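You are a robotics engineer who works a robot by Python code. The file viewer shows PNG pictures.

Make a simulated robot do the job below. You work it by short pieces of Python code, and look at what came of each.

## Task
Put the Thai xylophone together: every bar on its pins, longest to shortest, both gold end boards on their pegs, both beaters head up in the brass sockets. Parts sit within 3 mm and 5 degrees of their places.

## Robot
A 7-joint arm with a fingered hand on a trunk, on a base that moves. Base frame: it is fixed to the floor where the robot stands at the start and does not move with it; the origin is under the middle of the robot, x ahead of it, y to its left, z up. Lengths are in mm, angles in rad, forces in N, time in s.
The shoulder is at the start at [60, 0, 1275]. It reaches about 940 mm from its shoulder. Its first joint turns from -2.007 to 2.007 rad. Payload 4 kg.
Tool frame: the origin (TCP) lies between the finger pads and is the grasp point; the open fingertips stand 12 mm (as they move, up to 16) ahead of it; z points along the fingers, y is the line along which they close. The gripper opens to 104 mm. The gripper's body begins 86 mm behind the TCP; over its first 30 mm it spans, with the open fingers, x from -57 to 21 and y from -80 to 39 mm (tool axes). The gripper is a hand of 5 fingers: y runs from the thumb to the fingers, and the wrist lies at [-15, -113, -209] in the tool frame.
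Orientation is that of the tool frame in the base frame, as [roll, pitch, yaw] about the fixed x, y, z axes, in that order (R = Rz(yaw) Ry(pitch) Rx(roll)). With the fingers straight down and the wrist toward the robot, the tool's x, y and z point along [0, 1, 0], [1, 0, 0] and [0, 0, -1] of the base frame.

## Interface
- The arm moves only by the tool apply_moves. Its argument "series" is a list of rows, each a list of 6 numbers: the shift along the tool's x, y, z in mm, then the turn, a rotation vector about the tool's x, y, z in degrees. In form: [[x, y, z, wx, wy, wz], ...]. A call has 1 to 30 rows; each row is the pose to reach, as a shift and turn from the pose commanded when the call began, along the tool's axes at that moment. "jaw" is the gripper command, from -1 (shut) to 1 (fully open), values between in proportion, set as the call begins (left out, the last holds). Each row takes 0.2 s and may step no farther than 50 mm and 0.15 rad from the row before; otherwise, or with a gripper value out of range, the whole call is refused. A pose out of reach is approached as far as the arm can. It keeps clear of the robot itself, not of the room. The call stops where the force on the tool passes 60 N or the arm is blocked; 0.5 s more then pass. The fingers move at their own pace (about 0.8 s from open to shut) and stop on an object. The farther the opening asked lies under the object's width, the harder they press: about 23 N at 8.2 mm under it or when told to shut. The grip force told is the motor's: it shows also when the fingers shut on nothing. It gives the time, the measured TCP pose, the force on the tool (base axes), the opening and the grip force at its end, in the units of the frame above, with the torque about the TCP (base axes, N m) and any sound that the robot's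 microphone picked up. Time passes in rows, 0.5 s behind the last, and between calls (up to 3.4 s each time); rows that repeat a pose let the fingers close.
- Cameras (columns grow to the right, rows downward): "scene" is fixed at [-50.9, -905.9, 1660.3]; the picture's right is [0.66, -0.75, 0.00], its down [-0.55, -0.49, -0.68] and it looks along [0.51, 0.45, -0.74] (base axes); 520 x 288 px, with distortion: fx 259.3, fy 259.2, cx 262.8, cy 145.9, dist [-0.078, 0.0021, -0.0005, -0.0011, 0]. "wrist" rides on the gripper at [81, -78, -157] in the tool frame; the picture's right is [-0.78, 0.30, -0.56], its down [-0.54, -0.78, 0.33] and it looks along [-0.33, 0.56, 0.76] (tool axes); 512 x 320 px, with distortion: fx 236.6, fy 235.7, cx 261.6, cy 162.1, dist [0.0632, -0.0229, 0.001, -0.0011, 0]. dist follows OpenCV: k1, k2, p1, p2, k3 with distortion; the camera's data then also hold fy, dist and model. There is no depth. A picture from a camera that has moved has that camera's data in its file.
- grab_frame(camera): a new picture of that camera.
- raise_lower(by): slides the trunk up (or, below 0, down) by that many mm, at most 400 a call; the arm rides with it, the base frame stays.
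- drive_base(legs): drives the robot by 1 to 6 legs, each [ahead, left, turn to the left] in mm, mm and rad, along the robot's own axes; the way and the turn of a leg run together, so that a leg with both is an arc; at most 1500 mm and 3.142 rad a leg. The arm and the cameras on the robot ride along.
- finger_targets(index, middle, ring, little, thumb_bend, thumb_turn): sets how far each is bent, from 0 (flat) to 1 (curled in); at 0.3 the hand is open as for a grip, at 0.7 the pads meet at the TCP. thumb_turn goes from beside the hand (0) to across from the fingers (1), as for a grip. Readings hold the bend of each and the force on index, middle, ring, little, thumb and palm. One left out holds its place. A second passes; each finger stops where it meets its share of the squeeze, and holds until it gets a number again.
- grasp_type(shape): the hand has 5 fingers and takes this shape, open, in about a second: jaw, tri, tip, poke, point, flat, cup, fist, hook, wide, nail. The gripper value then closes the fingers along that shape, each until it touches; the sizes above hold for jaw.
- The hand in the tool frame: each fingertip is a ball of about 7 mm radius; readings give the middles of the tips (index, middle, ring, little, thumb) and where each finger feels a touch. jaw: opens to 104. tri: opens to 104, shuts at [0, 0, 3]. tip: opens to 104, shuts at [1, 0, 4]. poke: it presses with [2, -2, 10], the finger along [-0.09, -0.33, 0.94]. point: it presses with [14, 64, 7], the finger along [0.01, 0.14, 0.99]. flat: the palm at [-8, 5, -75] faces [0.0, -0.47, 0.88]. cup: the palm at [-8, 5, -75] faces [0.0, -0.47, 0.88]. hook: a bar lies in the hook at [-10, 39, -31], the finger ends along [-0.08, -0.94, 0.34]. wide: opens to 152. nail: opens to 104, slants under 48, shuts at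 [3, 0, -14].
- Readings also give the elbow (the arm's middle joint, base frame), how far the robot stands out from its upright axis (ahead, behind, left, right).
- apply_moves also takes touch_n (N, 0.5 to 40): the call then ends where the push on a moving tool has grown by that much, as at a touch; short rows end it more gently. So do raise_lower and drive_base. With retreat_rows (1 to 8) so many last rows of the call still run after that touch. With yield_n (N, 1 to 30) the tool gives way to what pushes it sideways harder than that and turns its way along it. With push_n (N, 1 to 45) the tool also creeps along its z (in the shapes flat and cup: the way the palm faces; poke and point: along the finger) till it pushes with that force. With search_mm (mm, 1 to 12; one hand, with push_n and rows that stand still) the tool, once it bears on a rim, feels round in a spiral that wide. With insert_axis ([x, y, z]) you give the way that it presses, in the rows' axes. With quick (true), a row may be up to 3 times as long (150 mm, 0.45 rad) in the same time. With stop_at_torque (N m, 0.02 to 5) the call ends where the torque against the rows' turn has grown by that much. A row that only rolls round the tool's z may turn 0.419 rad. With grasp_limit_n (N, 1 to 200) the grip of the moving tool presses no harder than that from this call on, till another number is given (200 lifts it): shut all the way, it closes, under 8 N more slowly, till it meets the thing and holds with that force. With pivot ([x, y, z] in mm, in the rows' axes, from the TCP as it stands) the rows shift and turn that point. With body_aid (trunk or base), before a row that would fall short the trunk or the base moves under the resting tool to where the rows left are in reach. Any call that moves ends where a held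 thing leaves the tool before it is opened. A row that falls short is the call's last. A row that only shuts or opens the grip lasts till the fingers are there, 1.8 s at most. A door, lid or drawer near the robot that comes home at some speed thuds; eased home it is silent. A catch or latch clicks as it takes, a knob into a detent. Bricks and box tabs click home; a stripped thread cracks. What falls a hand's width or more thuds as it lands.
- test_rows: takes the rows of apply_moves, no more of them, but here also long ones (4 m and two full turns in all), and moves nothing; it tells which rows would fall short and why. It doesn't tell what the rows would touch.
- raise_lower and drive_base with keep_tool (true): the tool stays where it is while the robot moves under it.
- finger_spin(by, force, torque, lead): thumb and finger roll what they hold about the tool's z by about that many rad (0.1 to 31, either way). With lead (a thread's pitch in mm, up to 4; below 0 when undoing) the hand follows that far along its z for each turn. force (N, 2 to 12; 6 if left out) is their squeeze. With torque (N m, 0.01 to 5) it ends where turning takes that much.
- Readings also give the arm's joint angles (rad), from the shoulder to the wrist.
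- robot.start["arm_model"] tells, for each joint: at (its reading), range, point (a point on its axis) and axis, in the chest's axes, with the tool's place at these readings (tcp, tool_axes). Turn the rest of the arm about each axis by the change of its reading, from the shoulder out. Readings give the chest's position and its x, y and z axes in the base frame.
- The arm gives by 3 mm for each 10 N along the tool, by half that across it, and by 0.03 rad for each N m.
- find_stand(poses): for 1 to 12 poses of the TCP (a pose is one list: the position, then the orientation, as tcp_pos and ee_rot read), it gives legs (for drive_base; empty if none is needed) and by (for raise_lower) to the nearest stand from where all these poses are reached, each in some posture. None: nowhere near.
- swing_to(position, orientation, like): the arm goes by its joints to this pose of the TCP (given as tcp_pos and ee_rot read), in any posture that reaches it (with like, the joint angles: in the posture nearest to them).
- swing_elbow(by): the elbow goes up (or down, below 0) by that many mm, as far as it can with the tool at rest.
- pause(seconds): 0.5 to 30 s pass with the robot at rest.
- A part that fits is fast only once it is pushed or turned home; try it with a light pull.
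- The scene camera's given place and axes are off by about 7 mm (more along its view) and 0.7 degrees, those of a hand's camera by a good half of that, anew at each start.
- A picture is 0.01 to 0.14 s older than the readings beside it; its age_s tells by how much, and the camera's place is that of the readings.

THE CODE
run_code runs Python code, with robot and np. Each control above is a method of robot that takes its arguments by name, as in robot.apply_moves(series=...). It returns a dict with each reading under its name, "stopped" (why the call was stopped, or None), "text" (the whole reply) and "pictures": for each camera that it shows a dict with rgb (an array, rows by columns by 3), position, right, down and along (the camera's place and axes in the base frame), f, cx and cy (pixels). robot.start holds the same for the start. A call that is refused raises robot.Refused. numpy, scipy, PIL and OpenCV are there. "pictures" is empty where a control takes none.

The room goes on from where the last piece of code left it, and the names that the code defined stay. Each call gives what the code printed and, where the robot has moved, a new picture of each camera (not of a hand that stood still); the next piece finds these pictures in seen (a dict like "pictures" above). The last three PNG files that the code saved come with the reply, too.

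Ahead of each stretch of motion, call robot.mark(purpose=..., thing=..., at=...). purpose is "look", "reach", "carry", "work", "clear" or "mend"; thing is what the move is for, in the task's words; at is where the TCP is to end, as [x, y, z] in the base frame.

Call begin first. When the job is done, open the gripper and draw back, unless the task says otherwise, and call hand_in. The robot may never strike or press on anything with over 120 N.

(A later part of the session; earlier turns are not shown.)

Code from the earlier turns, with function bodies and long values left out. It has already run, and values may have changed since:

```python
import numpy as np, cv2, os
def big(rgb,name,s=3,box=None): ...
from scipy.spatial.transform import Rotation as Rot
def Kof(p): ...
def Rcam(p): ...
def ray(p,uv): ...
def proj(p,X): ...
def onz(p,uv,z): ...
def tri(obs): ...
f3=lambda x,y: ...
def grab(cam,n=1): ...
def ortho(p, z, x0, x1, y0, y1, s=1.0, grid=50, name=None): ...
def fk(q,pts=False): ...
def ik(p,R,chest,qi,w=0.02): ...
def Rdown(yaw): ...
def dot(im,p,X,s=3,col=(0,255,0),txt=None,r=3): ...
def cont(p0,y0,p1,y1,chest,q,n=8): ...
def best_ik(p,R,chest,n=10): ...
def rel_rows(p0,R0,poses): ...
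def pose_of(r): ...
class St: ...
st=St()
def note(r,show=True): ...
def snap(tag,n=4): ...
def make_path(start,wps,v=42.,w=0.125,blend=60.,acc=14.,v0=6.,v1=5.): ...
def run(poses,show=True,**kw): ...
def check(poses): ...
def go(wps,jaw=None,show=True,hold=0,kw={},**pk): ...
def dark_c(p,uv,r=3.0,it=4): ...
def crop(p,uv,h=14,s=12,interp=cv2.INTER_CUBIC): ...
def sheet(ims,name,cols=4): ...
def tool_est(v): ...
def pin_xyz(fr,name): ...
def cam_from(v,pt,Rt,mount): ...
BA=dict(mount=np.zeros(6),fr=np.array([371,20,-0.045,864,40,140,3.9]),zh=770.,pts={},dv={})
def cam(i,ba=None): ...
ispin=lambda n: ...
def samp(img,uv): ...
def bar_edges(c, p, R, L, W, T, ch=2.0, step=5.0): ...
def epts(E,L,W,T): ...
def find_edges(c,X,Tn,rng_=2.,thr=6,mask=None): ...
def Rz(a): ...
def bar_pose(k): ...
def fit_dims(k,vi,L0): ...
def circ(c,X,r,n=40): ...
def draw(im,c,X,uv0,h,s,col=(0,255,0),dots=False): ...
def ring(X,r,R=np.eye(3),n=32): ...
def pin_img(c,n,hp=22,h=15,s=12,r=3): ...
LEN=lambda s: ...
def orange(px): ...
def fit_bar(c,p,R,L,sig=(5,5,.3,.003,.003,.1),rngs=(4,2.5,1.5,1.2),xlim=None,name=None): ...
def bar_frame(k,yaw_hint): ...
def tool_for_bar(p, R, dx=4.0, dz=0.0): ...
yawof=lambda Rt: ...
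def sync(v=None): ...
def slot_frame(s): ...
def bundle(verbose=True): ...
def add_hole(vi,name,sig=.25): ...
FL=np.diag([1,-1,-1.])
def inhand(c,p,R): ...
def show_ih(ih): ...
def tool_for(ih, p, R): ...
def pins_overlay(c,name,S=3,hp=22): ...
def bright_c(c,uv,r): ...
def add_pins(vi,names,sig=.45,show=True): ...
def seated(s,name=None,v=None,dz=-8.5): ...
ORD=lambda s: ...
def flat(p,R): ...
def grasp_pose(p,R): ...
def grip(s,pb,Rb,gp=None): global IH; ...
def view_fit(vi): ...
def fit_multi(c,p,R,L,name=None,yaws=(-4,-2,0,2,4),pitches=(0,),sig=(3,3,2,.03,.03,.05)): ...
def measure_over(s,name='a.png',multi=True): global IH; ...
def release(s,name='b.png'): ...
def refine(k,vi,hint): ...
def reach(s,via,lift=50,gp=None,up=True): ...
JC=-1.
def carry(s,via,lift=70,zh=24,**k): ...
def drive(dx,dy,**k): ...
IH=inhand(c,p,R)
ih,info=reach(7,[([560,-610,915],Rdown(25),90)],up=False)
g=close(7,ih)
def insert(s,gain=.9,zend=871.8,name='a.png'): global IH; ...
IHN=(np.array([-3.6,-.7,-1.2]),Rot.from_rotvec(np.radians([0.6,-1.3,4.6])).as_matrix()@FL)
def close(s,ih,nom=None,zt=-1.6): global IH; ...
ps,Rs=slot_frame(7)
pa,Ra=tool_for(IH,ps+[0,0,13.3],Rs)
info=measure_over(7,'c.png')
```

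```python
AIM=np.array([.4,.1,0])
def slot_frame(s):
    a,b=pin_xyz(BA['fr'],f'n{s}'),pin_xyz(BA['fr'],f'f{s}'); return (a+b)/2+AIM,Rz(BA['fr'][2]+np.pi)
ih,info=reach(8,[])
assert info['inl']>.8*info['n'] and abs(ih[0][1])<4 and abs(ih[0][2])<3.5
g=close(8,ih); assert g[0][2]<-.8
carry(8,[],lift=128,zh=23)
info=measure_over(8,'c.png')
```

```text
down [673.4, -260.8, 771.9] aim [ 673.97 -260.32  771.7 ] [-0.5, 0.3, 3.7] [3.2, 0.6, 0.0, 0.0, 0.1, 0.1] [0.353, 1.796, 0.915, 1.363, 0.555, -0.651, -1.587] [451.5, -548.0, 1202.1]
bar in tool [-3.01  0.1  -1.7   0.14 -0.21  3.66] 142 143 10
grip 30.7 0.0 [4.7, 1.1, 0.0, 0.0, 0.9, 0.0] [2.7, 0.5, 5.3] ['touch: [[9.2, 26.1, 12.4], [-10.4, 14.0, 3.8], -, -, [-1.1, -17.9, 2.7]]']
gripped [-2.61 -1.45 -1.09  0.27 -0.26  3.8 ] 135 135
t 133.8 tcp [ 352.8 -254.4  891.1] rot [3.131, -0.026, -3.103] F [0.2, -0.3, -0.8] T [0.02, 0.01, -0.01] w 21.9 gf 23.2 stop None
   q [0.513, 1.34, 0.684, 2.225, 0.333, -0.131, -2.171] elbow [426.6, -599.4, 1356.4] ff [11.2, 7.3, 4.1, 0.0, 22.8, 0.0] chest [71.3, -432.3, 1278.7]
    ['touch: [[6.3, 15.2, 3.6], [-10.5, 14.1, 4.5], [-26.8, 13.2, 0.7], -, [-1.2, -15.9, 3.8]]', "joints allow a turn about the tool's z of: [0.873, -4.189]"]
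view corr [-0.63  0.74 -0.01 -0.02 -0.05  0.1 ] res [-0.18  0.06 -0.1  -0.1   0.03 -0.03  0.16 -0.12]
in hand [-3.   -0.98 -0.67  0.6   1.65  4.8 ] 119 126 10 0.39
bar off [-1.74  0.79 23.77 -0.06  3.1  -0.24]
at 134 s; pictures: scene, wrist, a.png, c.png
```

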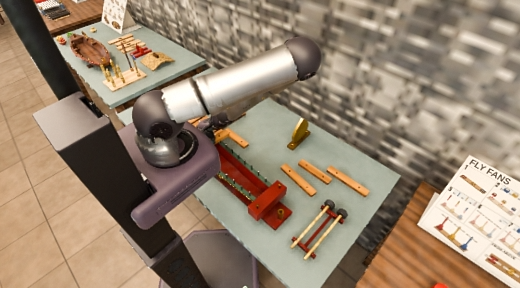

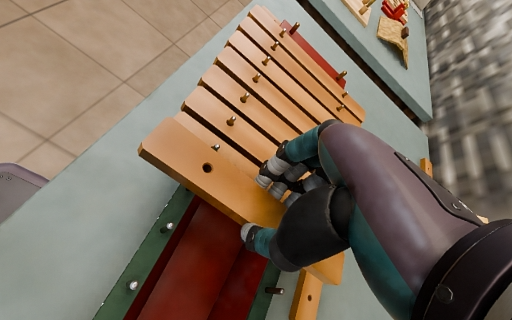

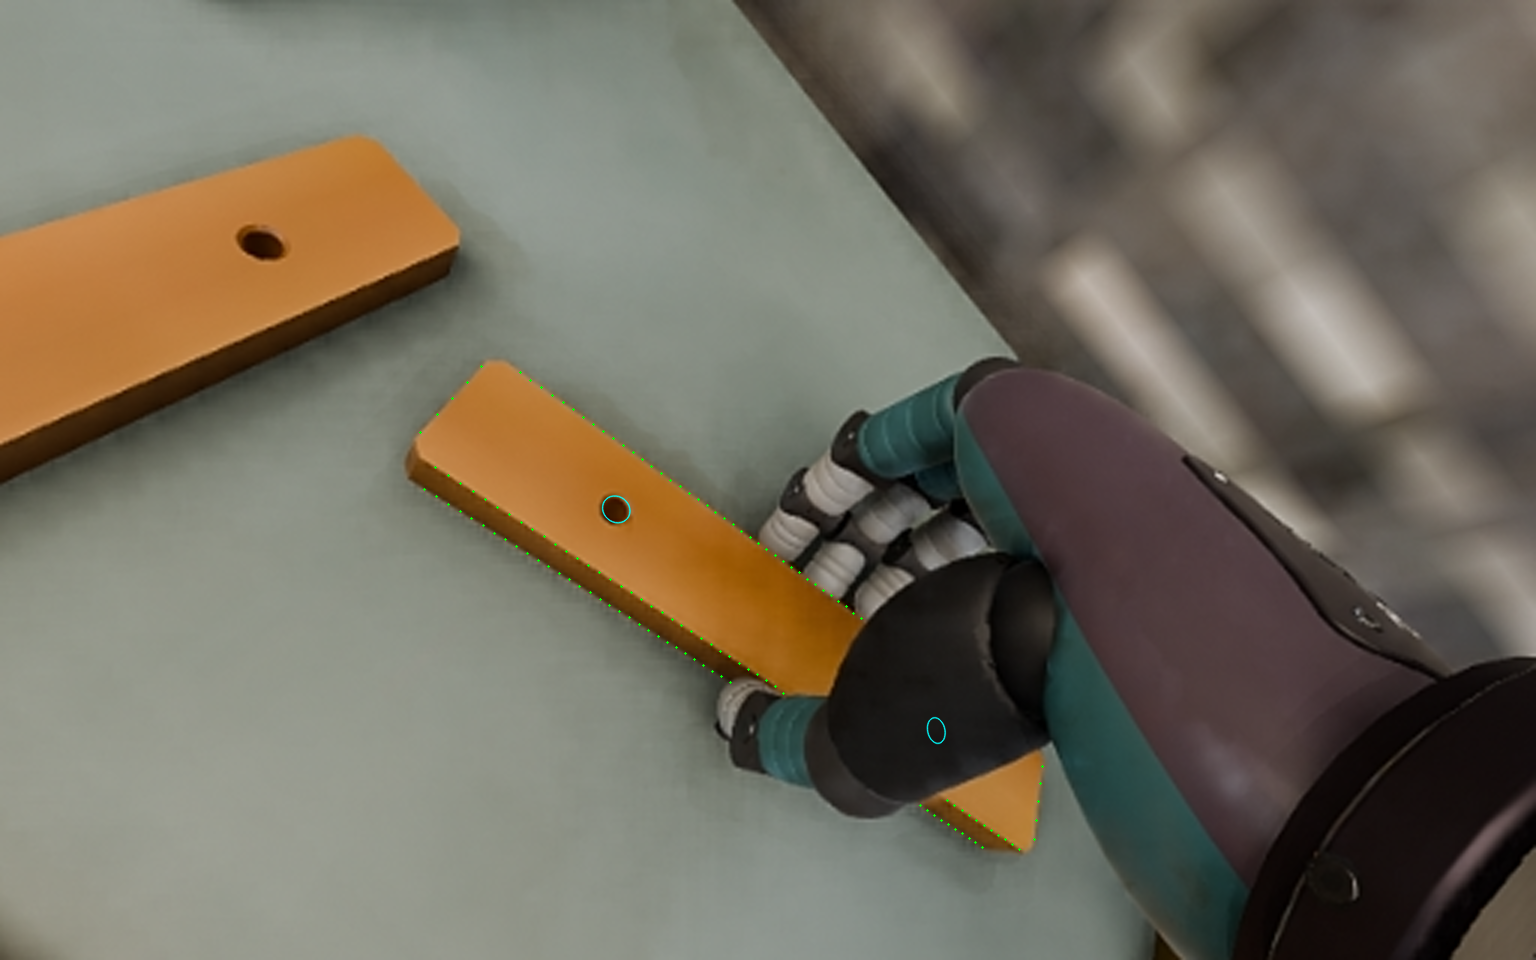

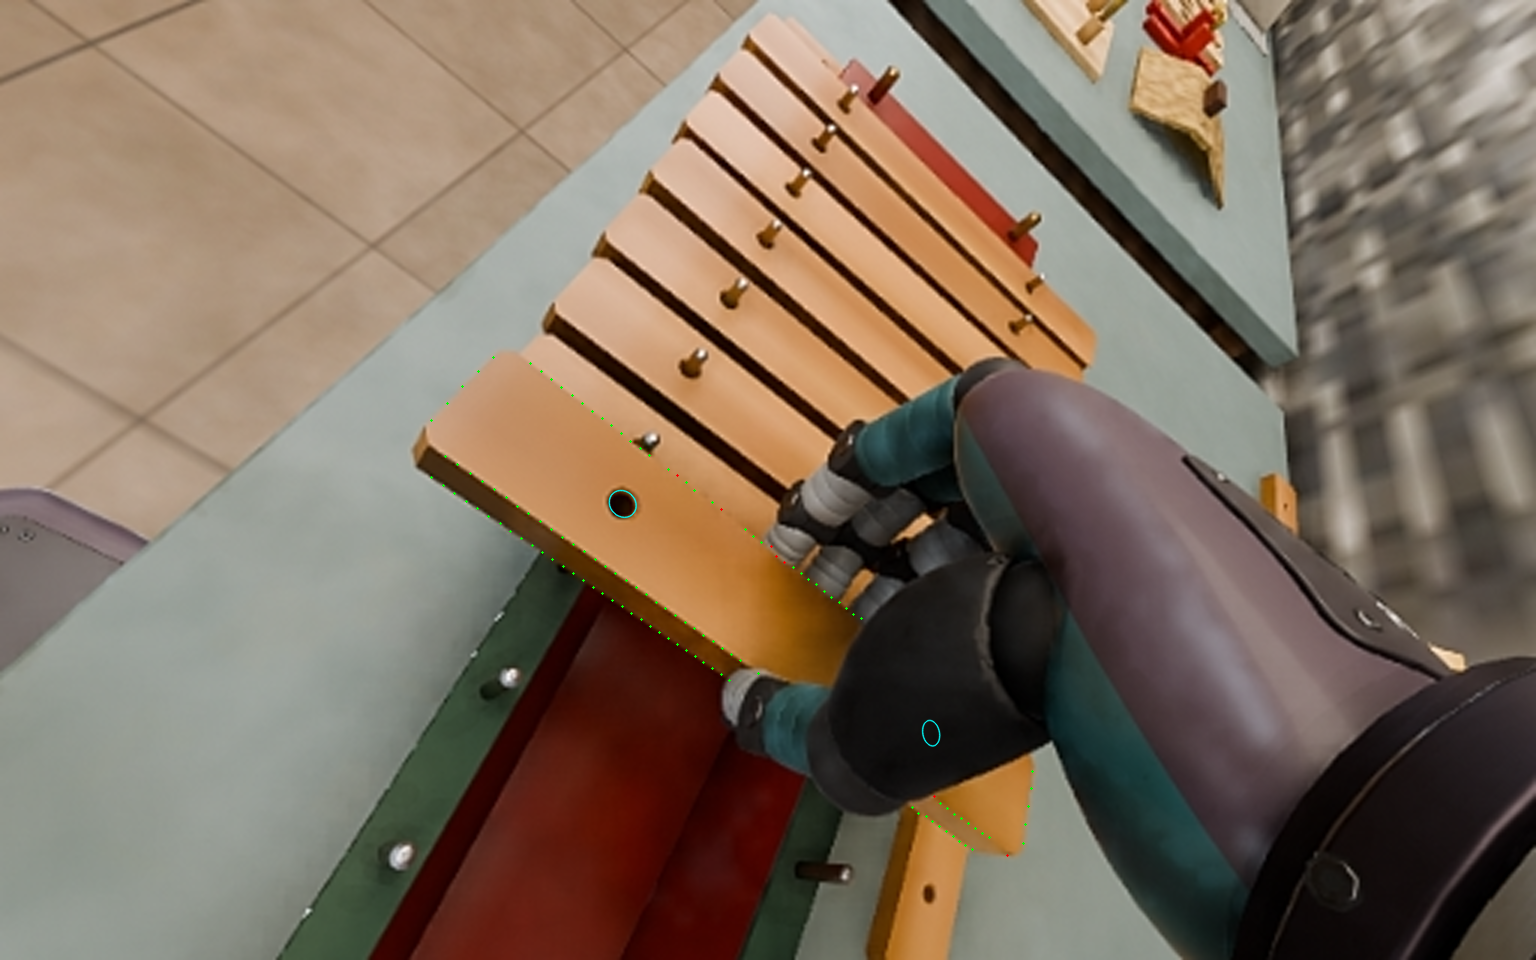

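```python
def close(s,ih,nom=None,zt=-1.3):
    global IH
    F=sum(st.r['finger forces'][:5])
    dz=-(F*.3+.1) if F>1.2 else (float(np.clip(ih[0][2]-zt,0,1.5)) if nom is None else 0.)
    r=run([(st.cmd[0]-[0,0,dz],st.cmd[1])]*2,show=False,jaw=JC); print('dz',round(dz,2),'grip',r['grip_width'],r['gripper_force'],r['finger forces'],r['wrist_force'],[x for x in r['text'].split('\n') if x.startswith('touch')])
    v=snap(f'grip{s}'); assert 18<r['grip_width']<34 and r['gripper_force']>15
    nom=nom or IHN
    IH=(np.array([ih[0][0],nom[0][1],ih[0][2]-dz]),nom[1])
    c=cam(v['id']); pt,Rt=c['tool']
    p,R,info=fit_multi(c,pt+Rt@IH[0],Rt@IH[1],LEN(s),'a.png',yaws=(-6,-4,-2,0,2,4)); g=inhand(c,p,R); print('gripped',show_ih(g),info['inl'],info['n'])
    if info['inl']>.85*info['n']: IH=(g[0]+[-.4,.7,.5],nom[1])
    return g
def herr(s,off):
    return max(np.hypot(off[0]-14*np.radians(off[4]),off[1]+14*np.radians(off[3])+sg*.28*LEN(s)*np.radians(off[5])) for sg in(1,-1))
def lineup(s,info):
    assert info['ok']
    if herr(s,info['off'])>1.0 or abs(info['off'][4])>1.5:
        sync(); ps,Rs=slot_frame(s); pa,Ra=tool_for(IH,ps+[0,0,18.5],Rs)
        r=run([(pa+[0,0,1.2],Ra),(pa,Ra)],show=False); info=measure_over(s,'c.png',multi=False); assert info['ok']
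    print('hole error',round(herr(s,info['off']),2))
    return info
info=lineup(8,info)
assert insert(8,gain=.75,zend=872.)
assert release(8)
```

```text
view corr [-0.14 -0.49 -0.48 -0.03 -0.11  0.19] res [ 0.15  0.51 -0.5   0.06 -0.01  0.03  0.13 -0.43]
in hand [-3.01 -0.91 -0.57  0.65  1.62  4.75] 115 123 10 0.32
bar off [-0.18 -0.88 20.01 -0.27  0.34 -0.23]
hole error 1.2
insert [355.2, -255.5, 870.7] F [0.2, 0.6, -0.4] T [0.01, 0.02, -0.02] [11.6, 7.6, 3.9, 0.0, 22.7, 0.0] None
view corr [ 0.32  0.09  0.07 -0.22 -0.19  0.7 ] res [-0.24  0.12 -0.09  0.08  0.08 -0.03 -0.05  0.2   0.51 -0.63]
in hand [-2.99 -0.9  -0.67  0.63  1.91  5.01] 123 132
bar off [ 0.63 -0.57  2.38  0.09  0.14 -0.06]
release [0.3, -0.1, -0.5] [0.1, 0.0, 0.0, 0.0, 0.1, 0.0] []
slot 8 off [ -0.21  -0.79 -10.43] [ 0.1  -0.06  0.07] 132 138
at 137 s; pictures: scene, wrist, c.png, a.png, b.png
```

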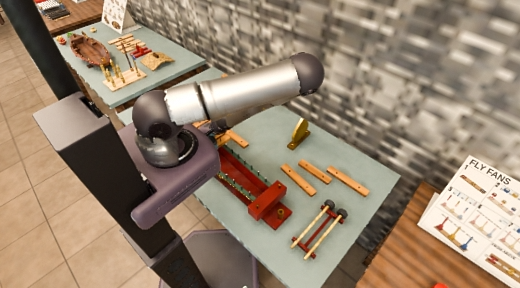

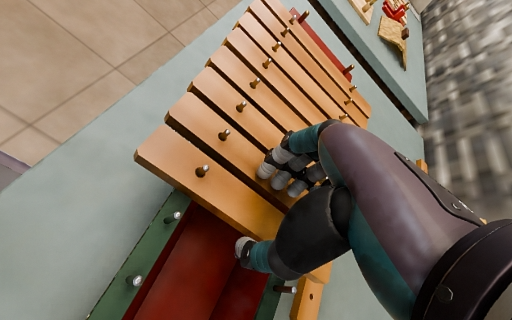

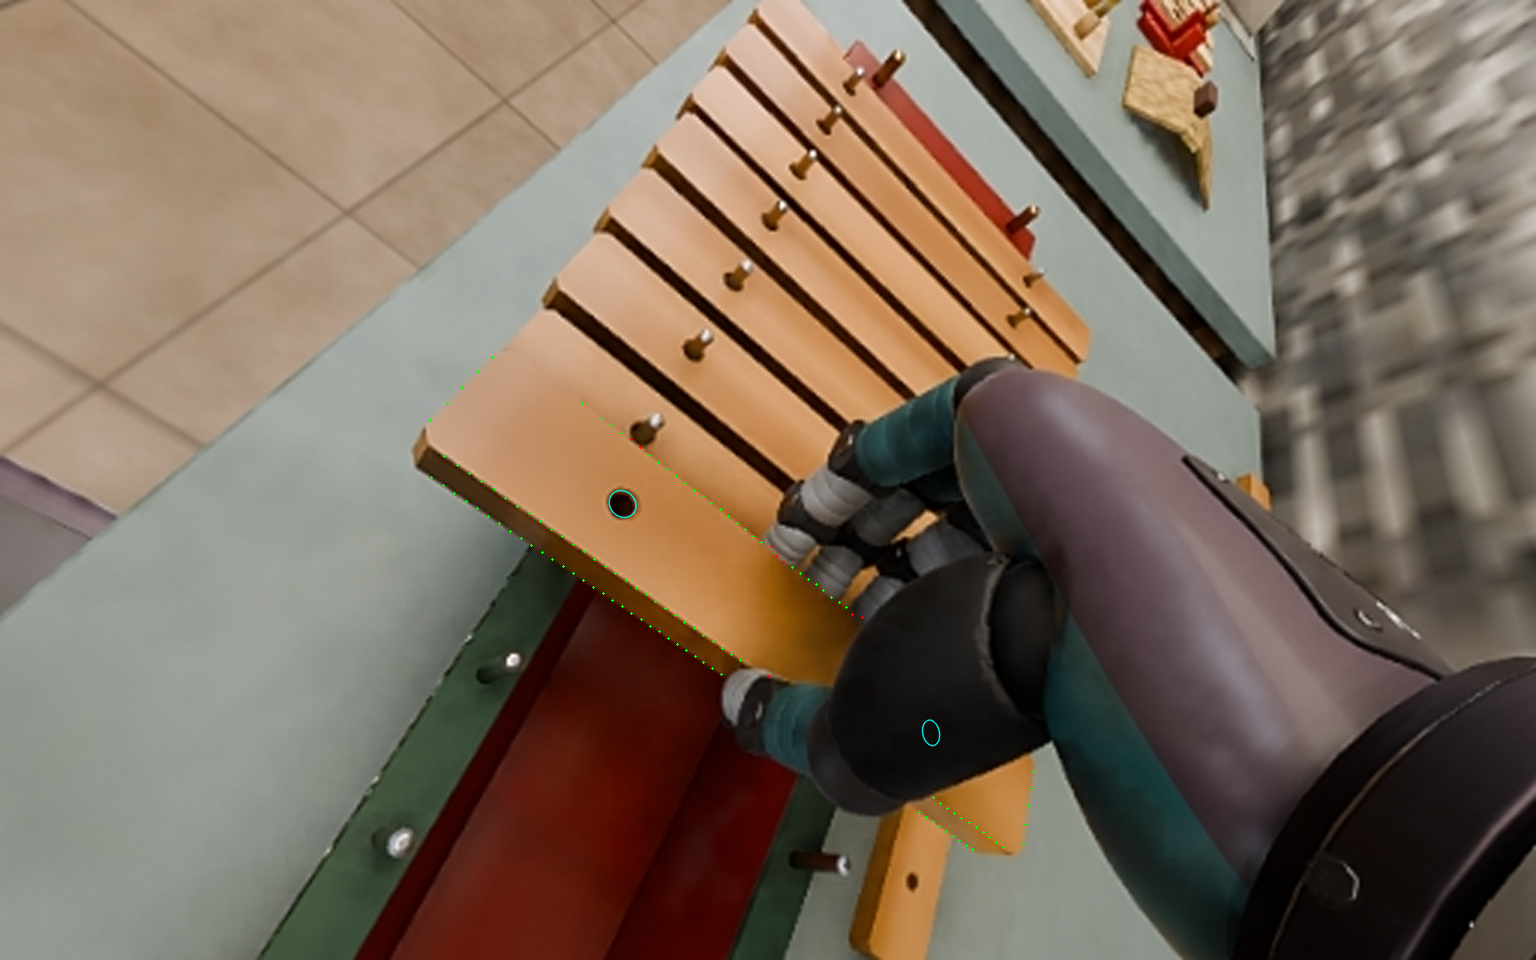

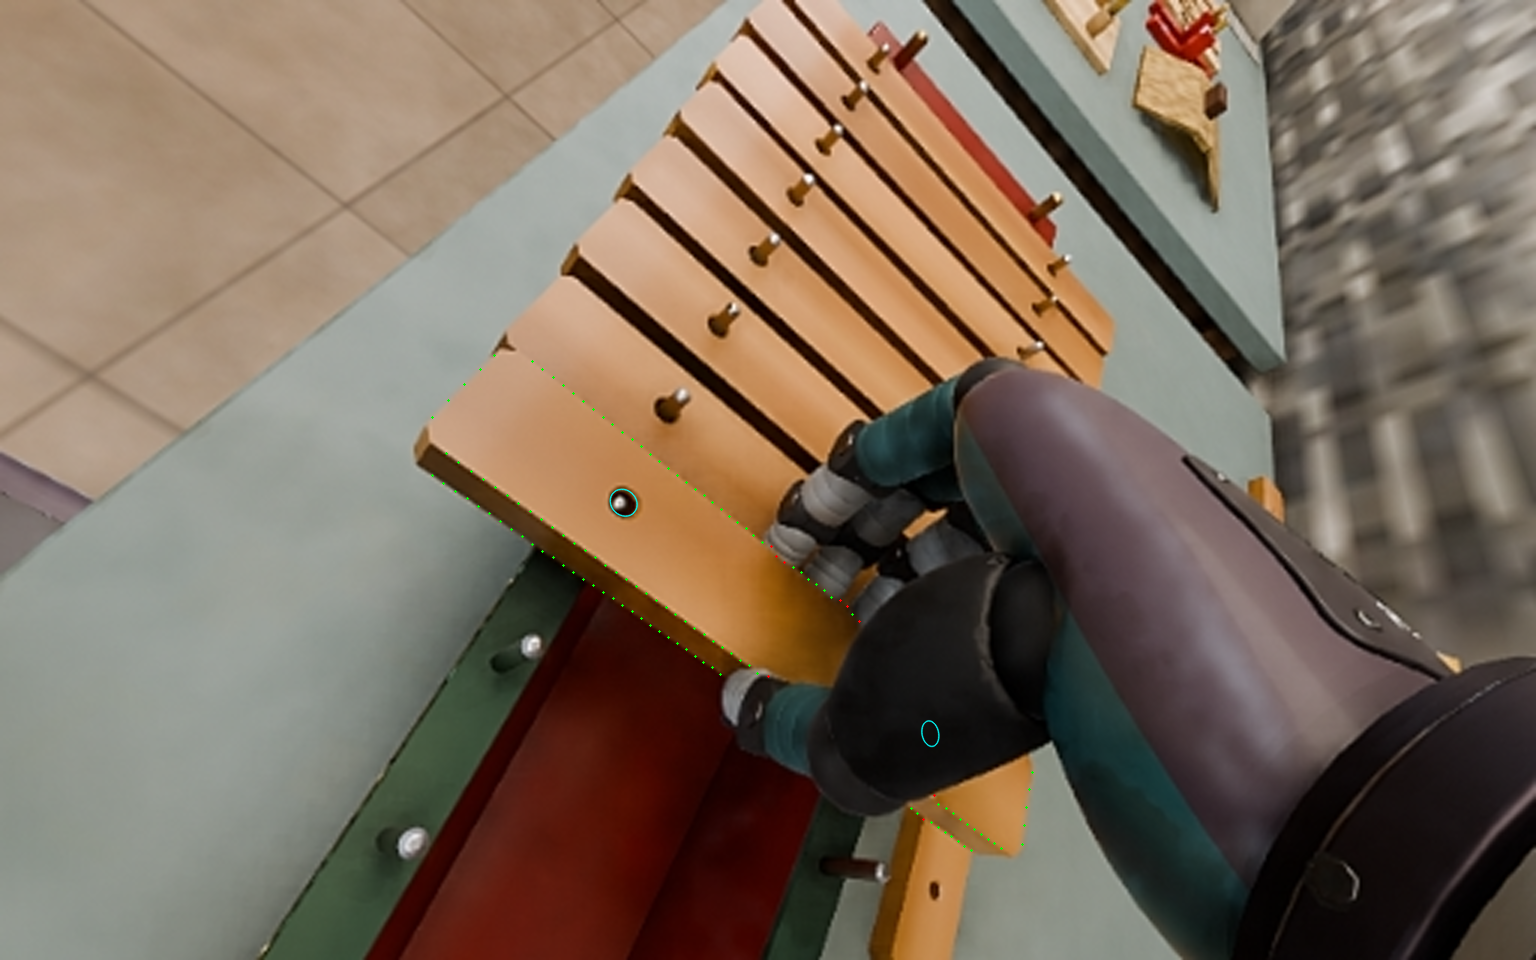

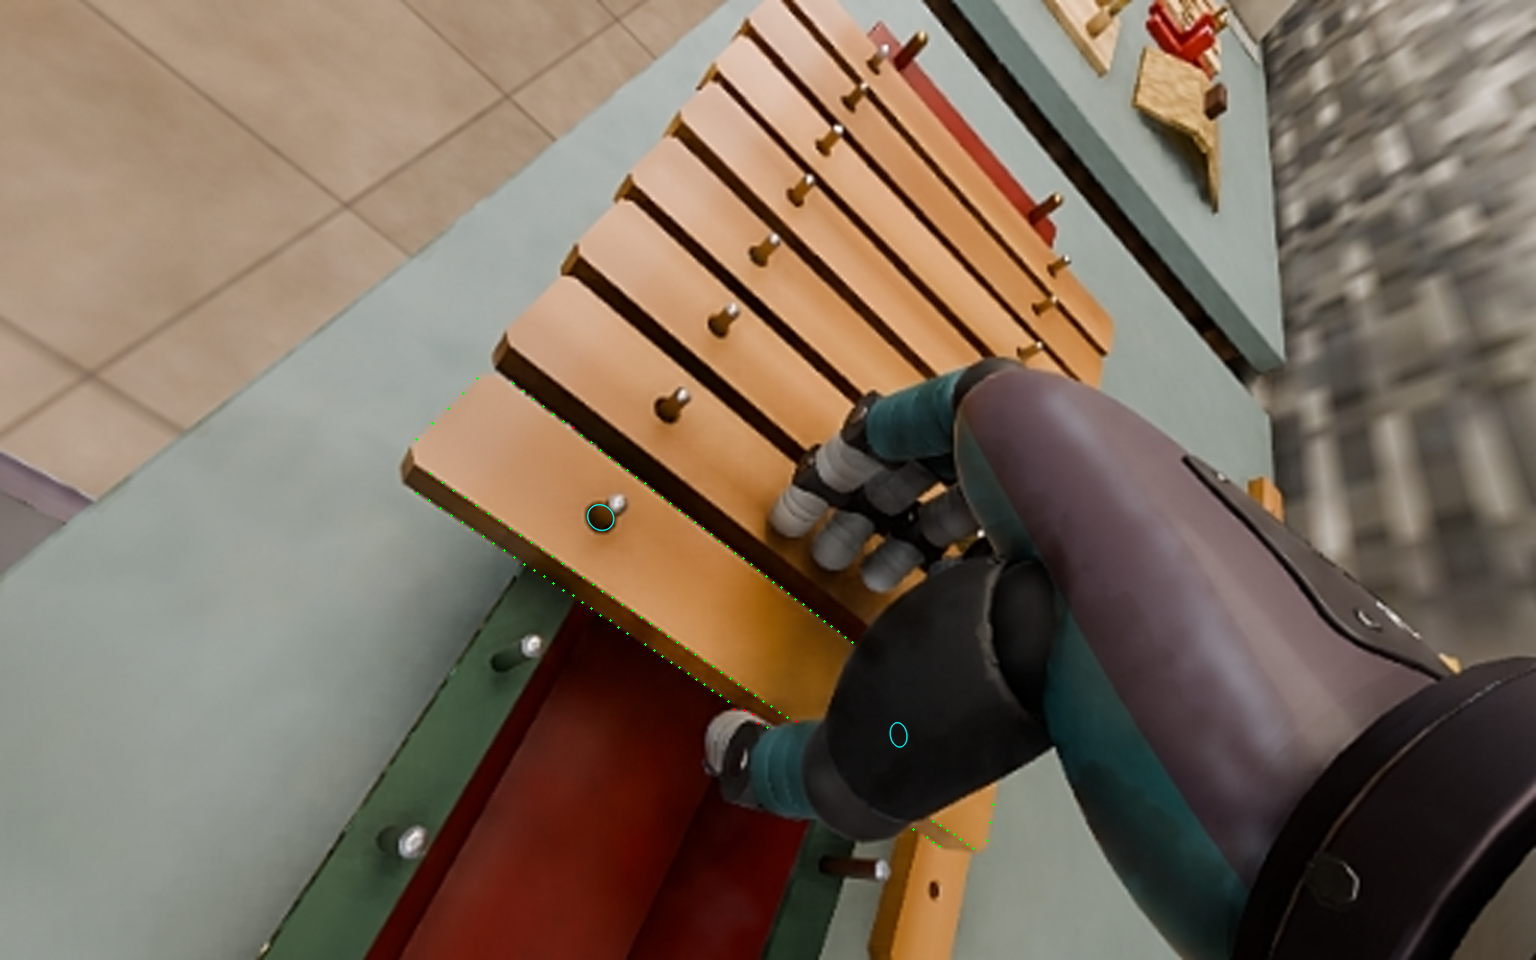

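```python
IH0=(np.array([-3.6,-.3,-1.7]),Rot.from_rotvec(np.radians([0,0,3.8])).as_matrix()@FL)
IHN=(np.array([-3.6,-.7,-1.0]),Rot.from_rotvec(np.radians([0.6,-.6,4.7])).as_matrix()@FL)
ih,info=reach(9,[])
assert info['inl']>.8*info['n'] and abs(ih[0][1])<4 and abs(ih[0][2])<3.5
g=close(9,ih); assert g[0][2]<-.5
carry(9,[],lift=125,zh=23)
info=measure_over(9,'c.png')
info=lineup(9,info)
assert insert(9,gain=.75,zend=872.3)
assert release(9)
```

```text
down [658.7, -754.4, 773.1] aim [ 659.73 -754.03  772.3 ] [1.0, -0.5, -0.1] [0.0, 0.1, 0.1, 0.0, 0.0, 0.0] [0.915, 1.604, 0.415, 1.033, 0.726, 0.187, -1.724] [342.4, -711.9, 1265.7]
bar in tool [-3.92  1.83  0.44 -0.22 -0.24  3.88] 136 137 9
dz 1.5 grip 27.5 0.1 [1.8, 0.3, 0.2, 0.0, 1.5, 0.0] [-0.5, 0.4, 0.8] ['touch: [[8.3, 19.6, 8.8], [-11.5, 15.2, 3.9], [-26.7, 14.6, 0.3], -, [0.2, -16.8, 4.0]]']
Traceback (most recent call last):
  File "code45", line 6, in <module>
    g=close(9,ih); assert g[0][2]<-.5
  File "code44", line 7, in close
    v=snap(f'grip{s}'); assert 18<r['grip_width']<34 and r['gripper_force']>15
                               ^^^^^^^^^^^^^^^^^^^^^^^^^^^^^^^^^^^^^^^^^^^^^^^
AssertionError
at 144 s; pictures: scene, wrist, a.png
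```

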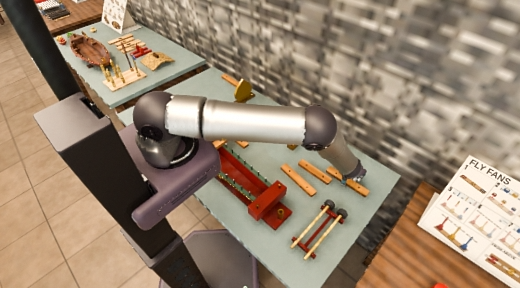

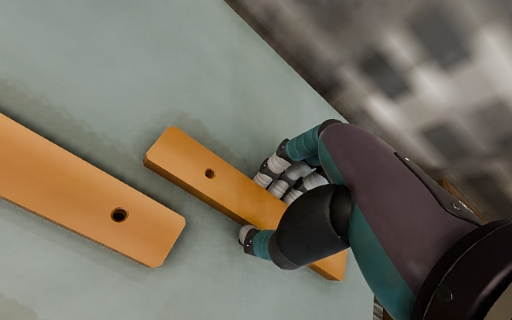

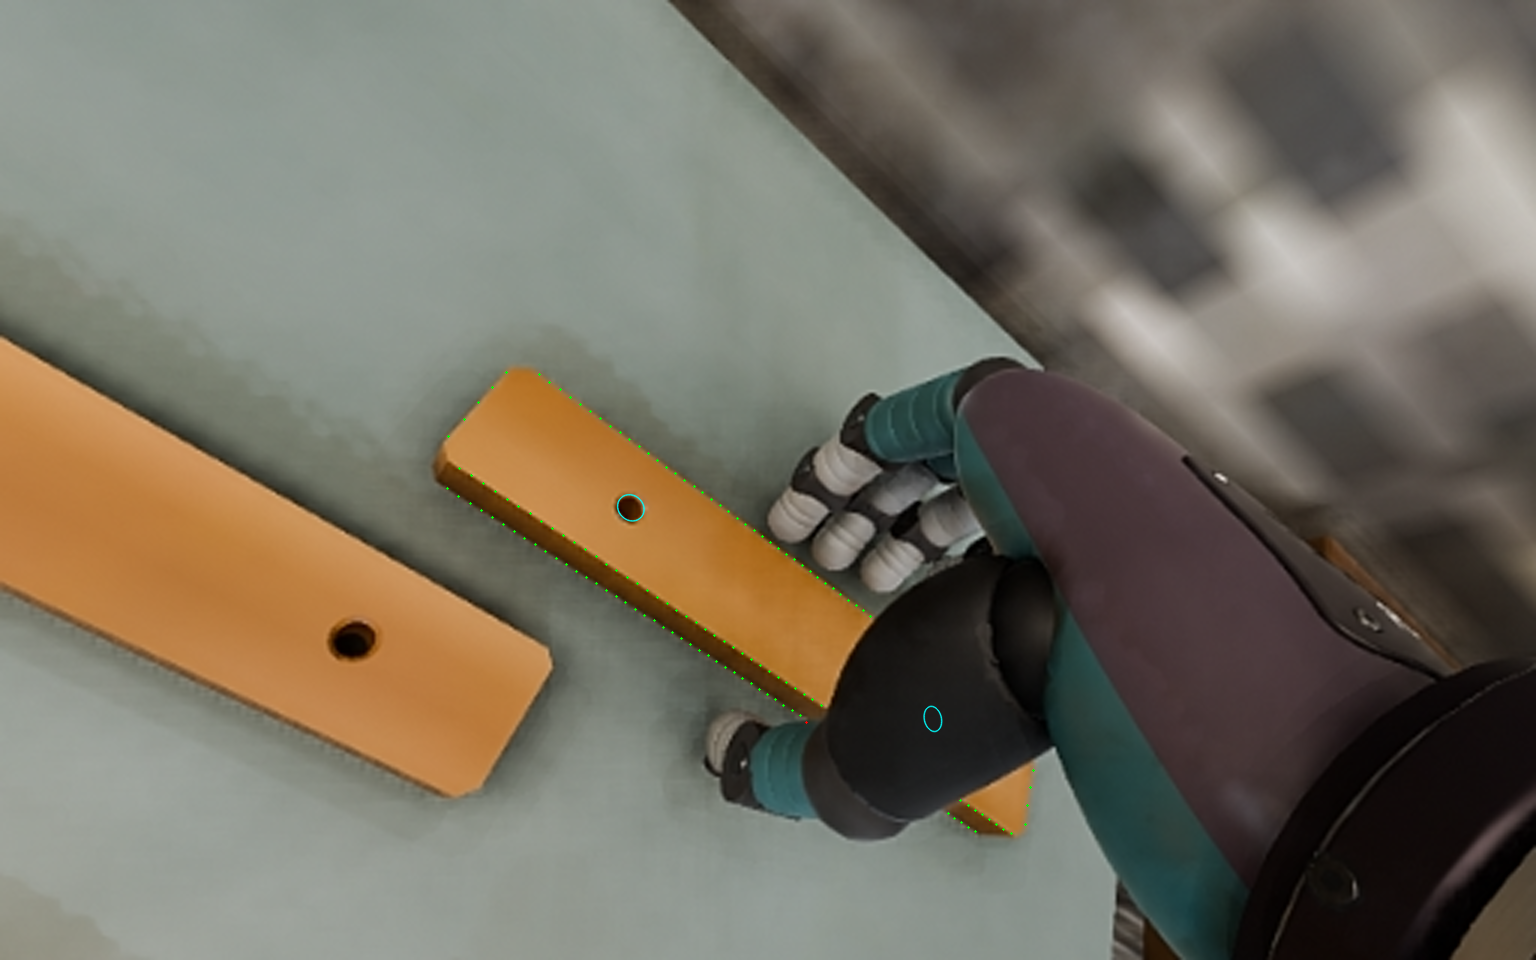

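```python
def gripped(s,ih,dz,nom=None):
    global IH
    r=st.r; print('grip',r['grip_width'],r['gripper_force'],r['finger forces'],r['wrist_force'],[x for x in r['text'].split('\n') if x.startswith('touch')])
    v=snap(f'grip{s}'); assert 18<r['grip_width']<34 and r['gripper_force']>15
    nom=nom or IHN
    IH=(np.array([ih[0][0],nom[0][1],ih[0][2]-dz]),nom[1])
    c=cam(v['id']); pt,Rt=c['tool']
    p,R,info=fit_multi(c,pt+Rt@IH[0],Rt@IH[1],LEN(s),'a.png',yaws=(-6,-4,-2,0,2,4)); g=inhand(c,p,R); print('gripped',show_ih(g),info['inl'],info['n'])
    if info['inl']>.85*info['n']: IH=(g[0]+[-.4,.7,.5],nom[1])
    return g
def close(s,ih,nom=None,zt=-1.3):
    F=sum(st.r['finger forces'][:5])
    dz=-(F*.3+.1) if F>1.2 else (float(np.clip(ih[0][2]-zt,0,1.8)) if nom is None else 0.)
    r=run([(st.cmd[0]-[0,0,dz],st.cmd[1])]*4,show=False,jaw=JC); print('dz',round(dz,2))
    return gripped(s,ih,dz,nom)
note(robot.pause(seconds=.5),False)
g=gripped(9,ih,1.5); assert g[0][2]<-.5
carry(9,[],lift=125,zh=23)
info=measure_over(9,'c.png')
info=lineup(9,info)
assert insert(9,gain=.75,zend=872.3)
assert release(9)
```

```text
grip 25.6 22.7 [12.9, 4.5, 2.9, 0.0, 18.8, 0.0] [-1.2, 0.2, 1.5] ['touch: [[7.1, 16.4, 4.8], [-10.9, 13.9, 3.6], [-28.0, 13.4, 1.6], -, [-0.5, -16.9, 2.2]]']
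gripped [-4.81 -0.87 -1.19  0.01 -0.33  5.14] 126 131
t 150.0 tcp [ 351.6 -295.1  889.3] rot [3.128, -0.009, -3.099] F [0.4, 0.1, -0.8] T [-0.02, 0.02, -0.02] w 22.1 gf 23.3 stop None
   q [0.632, 1.319, 0.632, 2.246, 0.194, -0.07, -2.159] elbow [402.0, -634.2, 1364.9] ff [12.4, 6.1, 3.2, 0.1, 21.8, 0.1] chest [72.4, -432.4, 1277.6]
    ['touch: [[6.0, 15.6, 3.8], [-10.6, 14.9, 3.8], [-26.7, 14.7, 1.9], -, [-1.4, -16.7, 3.1]]', "joints allow a turn about the tool's z of: [0.873, -3.84]"]
view corr [ 0.24  0.15 -0.27  0.02 -0.05  0.01] res [ 0.05  0.06 -0.33  0.24  0.24 -0.2 ]
in hand [-5.92 -0.27  1.59  0.97  0.73  4.62] 111 118 10 0.44
bar off [ 2.28  0.63 18.48 -0.32  1.29  0.17]
view corr [ 0.15  0.06 -0.3  -0.13 -0.23  0.49] res [-0.3   0.35 -0.44  0.16  0.19 -0.07  0.54 -0.35]
in hand [-5.84 -0.2   1.73  0.89  0.62  4.68] 106 115 8 0.31
bar off [-0.13  0.33 18.61 -0.08 -0.27 -0.43]
hole error 0.72
insert [348.2, -295.5, 873.5] F [-0.5, 0.5, -0.1] T [-0.01, -0.07, 0.04] [12.9, 6.0, 2.9, 0.0, 21.4, 0.0] None
view corr [ 0.44  0.64 -1.02 -0.1  -0.15 -0.21] res [ 0.19  0.4  -0.17  0.19 -0.36 -0.01  0.2  -0.28  0.1  -0.04]
in hand [-5.63  0.02  2.24  0.9   0.11  5.14] 98 104
bar off [-0.73  0.4   1.14 -0.03 -0.92 -0.35]
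release [0.0, 0.1, -1.2] [0.0, 0.1, 0.0, 0.0, 0.1, 0.0] []
slot 9 off [-0.44  0.85 -9.52] [ 0.23 -0.29 -0.23] 125 131
at 154 s; pictures: scene, wrist, c.png, a.png, b.png
```

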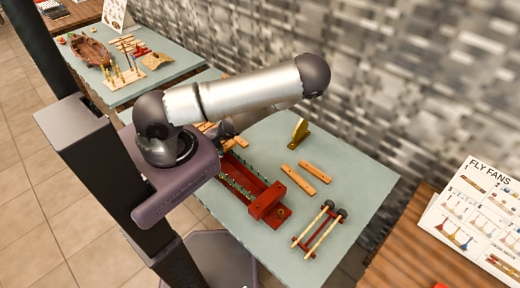

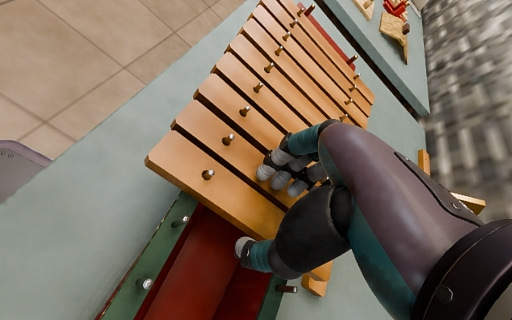

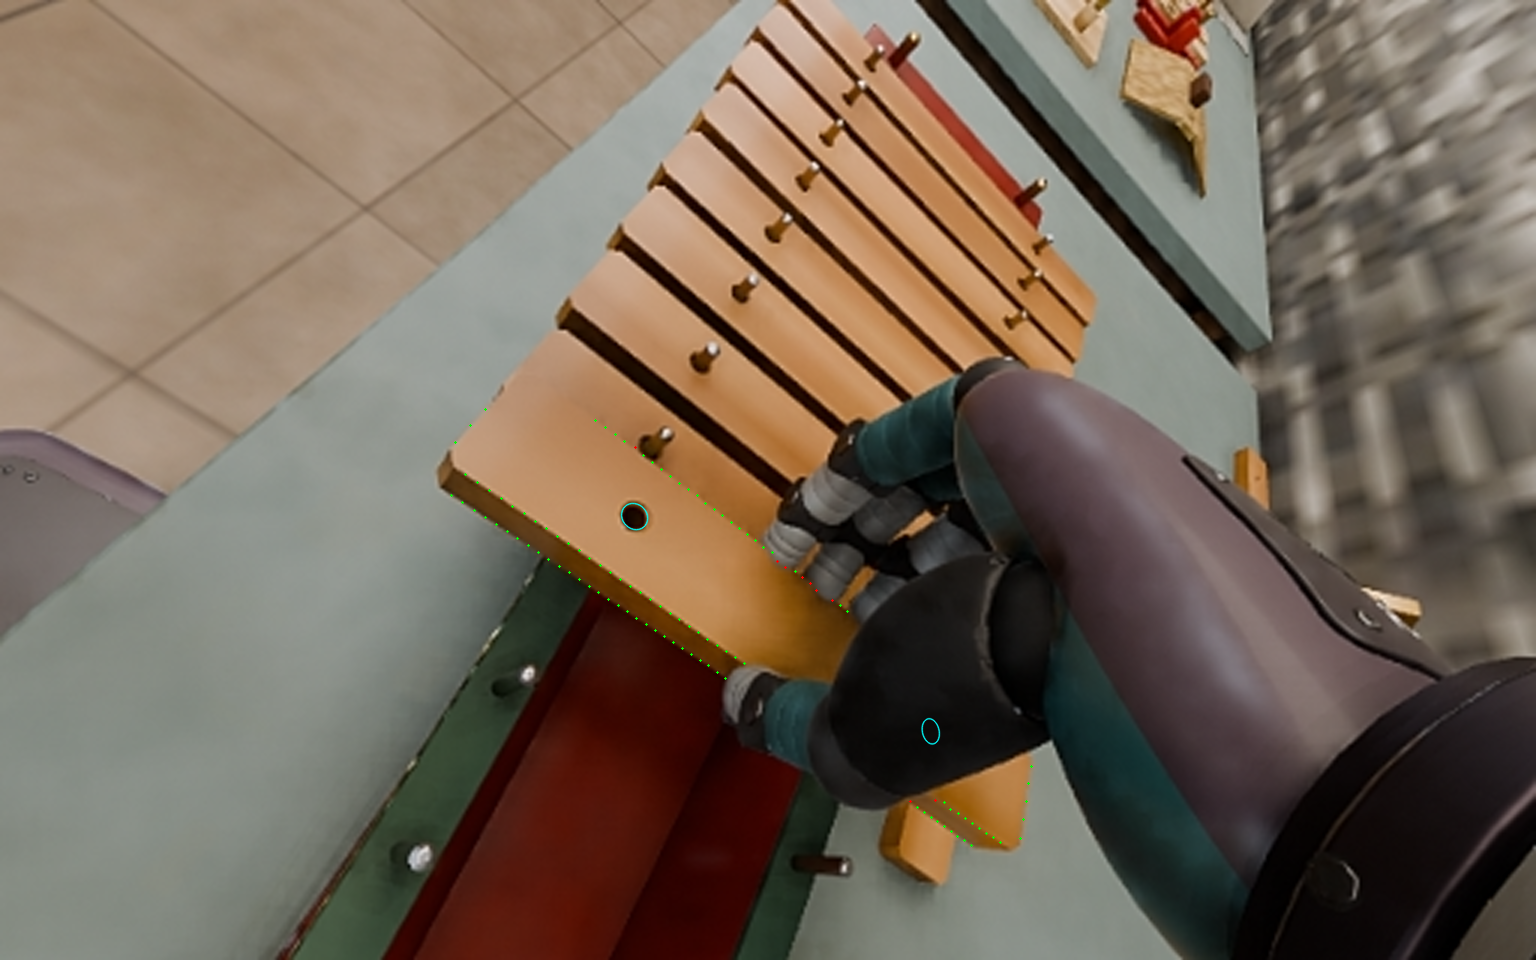

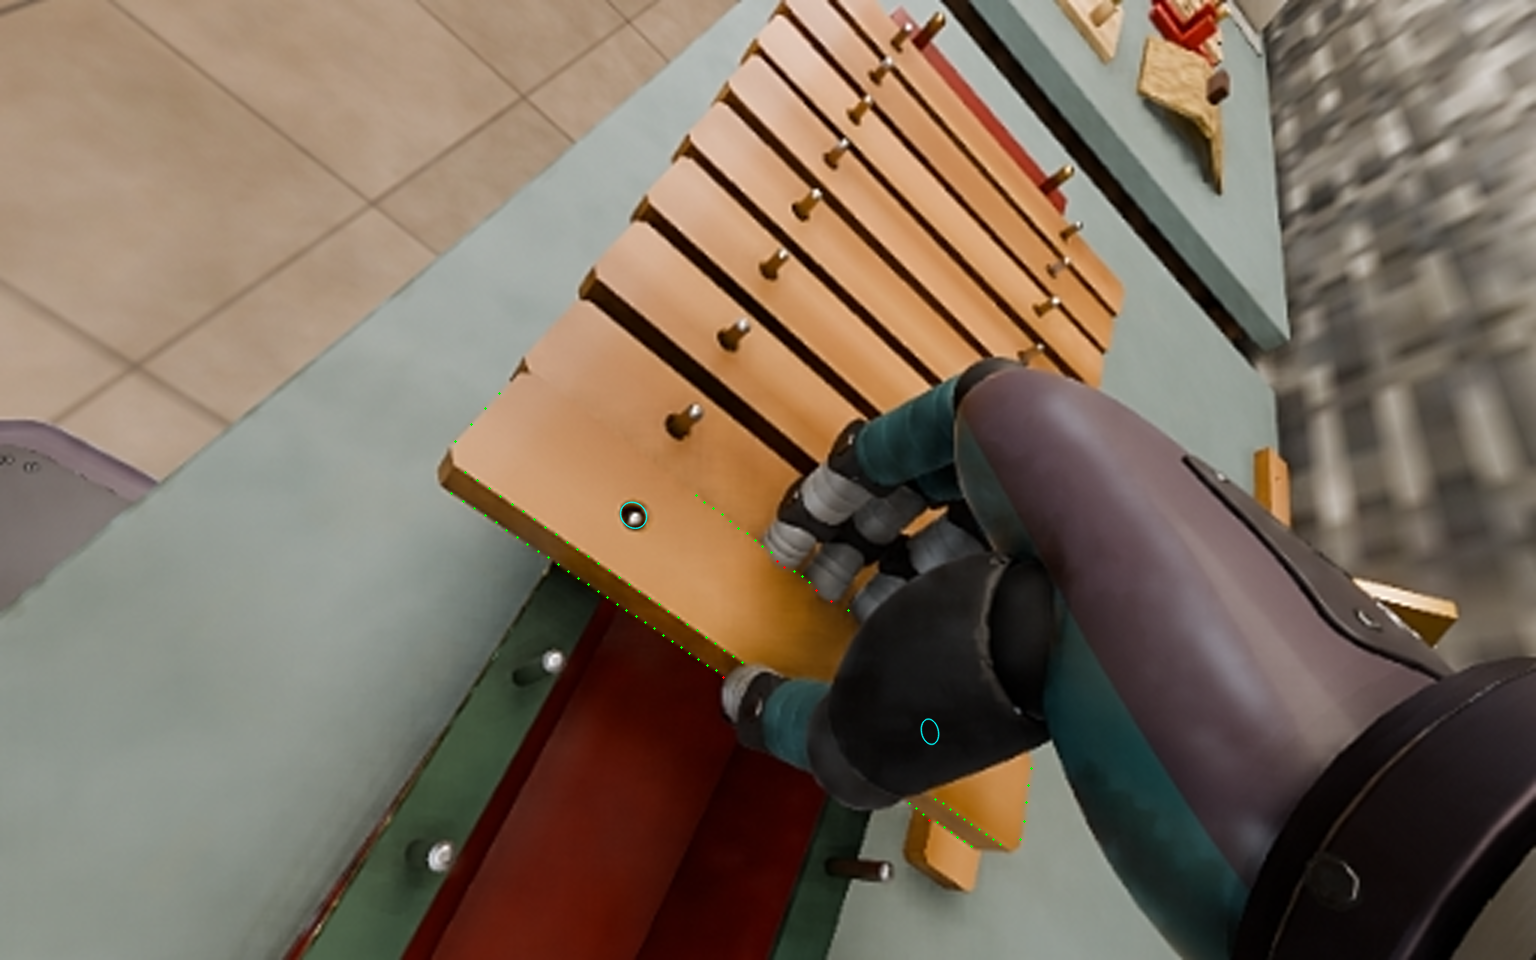

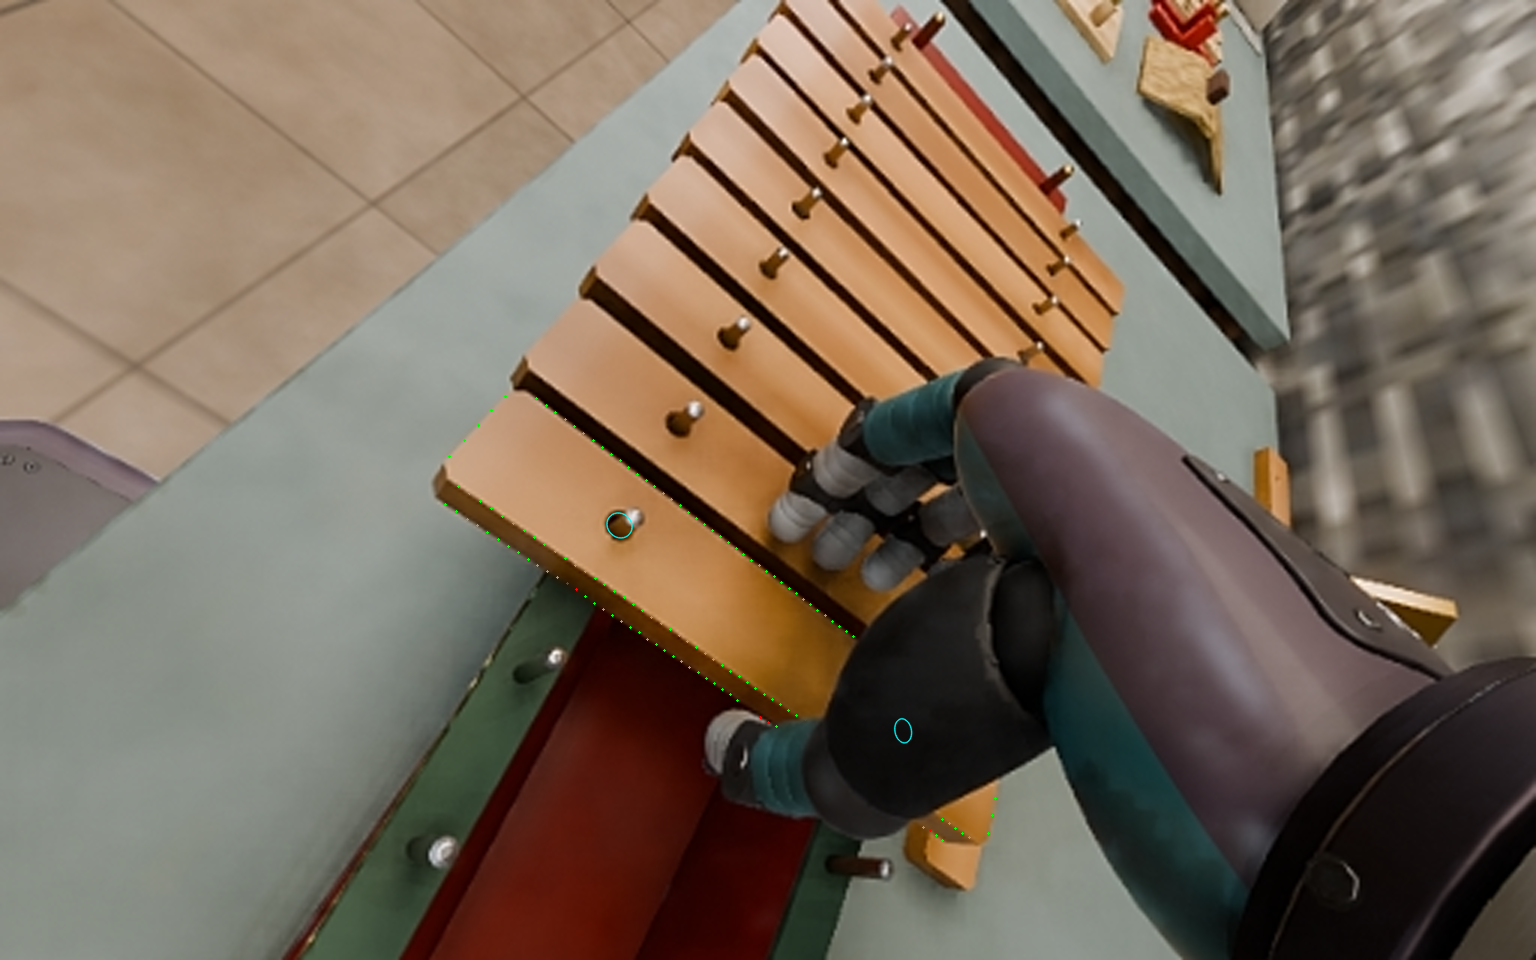

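```python
IH0=(np.array([-3.6,-.3,-1.8]),Rot.from_rotvec(np.radians([0,-2.5,4.0])).as_matrix()@FL)
IHN=(np.array([-3.6,-.7,-1.0]),Rot.from_rotvec(np.radians([0.6,-2.8,4.7])).as_matrix()@FL)
def close(s,ih,nom=None,zt=-1.5):
    F=sum(st.r['finger forces'][:5])
    dz=-(F-2)*.3 if F>3 else (float(np.clip(ih[0][2]-zt,0,2.0)) if (nom is None and F<.8) else 0.)
    r=run([(st.cmd[0]-[0,0,dz],st.cmd[1])]*4,show=False,jaw=JC); print('dz',round(dz,2))
    return gripped(s,ih,dz,nom)
ih,info=reach(10,[([490,-540,915],Rdown(15),60)])
assert info['inl']>.8*info['n'] and abs(ih[0][1])<4 and abs(ih[0][2])<3.5
g=close(10,ih); assert g[0][2]<-.5
carry(10,[],lift=135,zh=24)
info=measure_over(10,'c.png')
info=lineup(10,info)
assert insert(10,gain=.75,zend=872.6)
assert release(10)
```

```text
down [527.8, -591.4, 772.0] aim [ 527.77 -592.31  772.36] [0.7, -0.1, 6.5] [0.1, 5.6, 0.1, 0.0, 0.1, 0.0] [1.379, 1.789, 0.791, 1.768, 0.236, -0.527, -1.688] [197.3, -770.9, 1200.3]
bar in tool [-4.82 -0.78 -1.46 -0.29 -3.12  4.4 ] 133 135 10
dz -1.17
grip 30.1 0.0 [0.0, 3.4, 0.1, 0.0, 0.4, 0.0] [1.7, -0.4, 3.8] ['touch: [-, [-15.2, 19.8, 12.4], -, -, [-0.6, -17.4, 3.0]]']
Traceback (most recent call last):
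  File "code47", line 11, in <module>
    g=close(10,ih); assert g[0][2]<-.5
  File "code47", line 8, in close
    return gripped(s,ih,dz,nom)
  File "code46", line 5, in gripped
    v=snap(f'grip{s}'); assert 18<r['grip_width']<34 and r['gripper_force']>15
                               ^^^^^^^^^^^^^^^^^^^^^^^^^^^^^^^^^^^^^^^^^^^^^^^
AssertionError
at 159 s; pictures: scene, wrist, a.png
```

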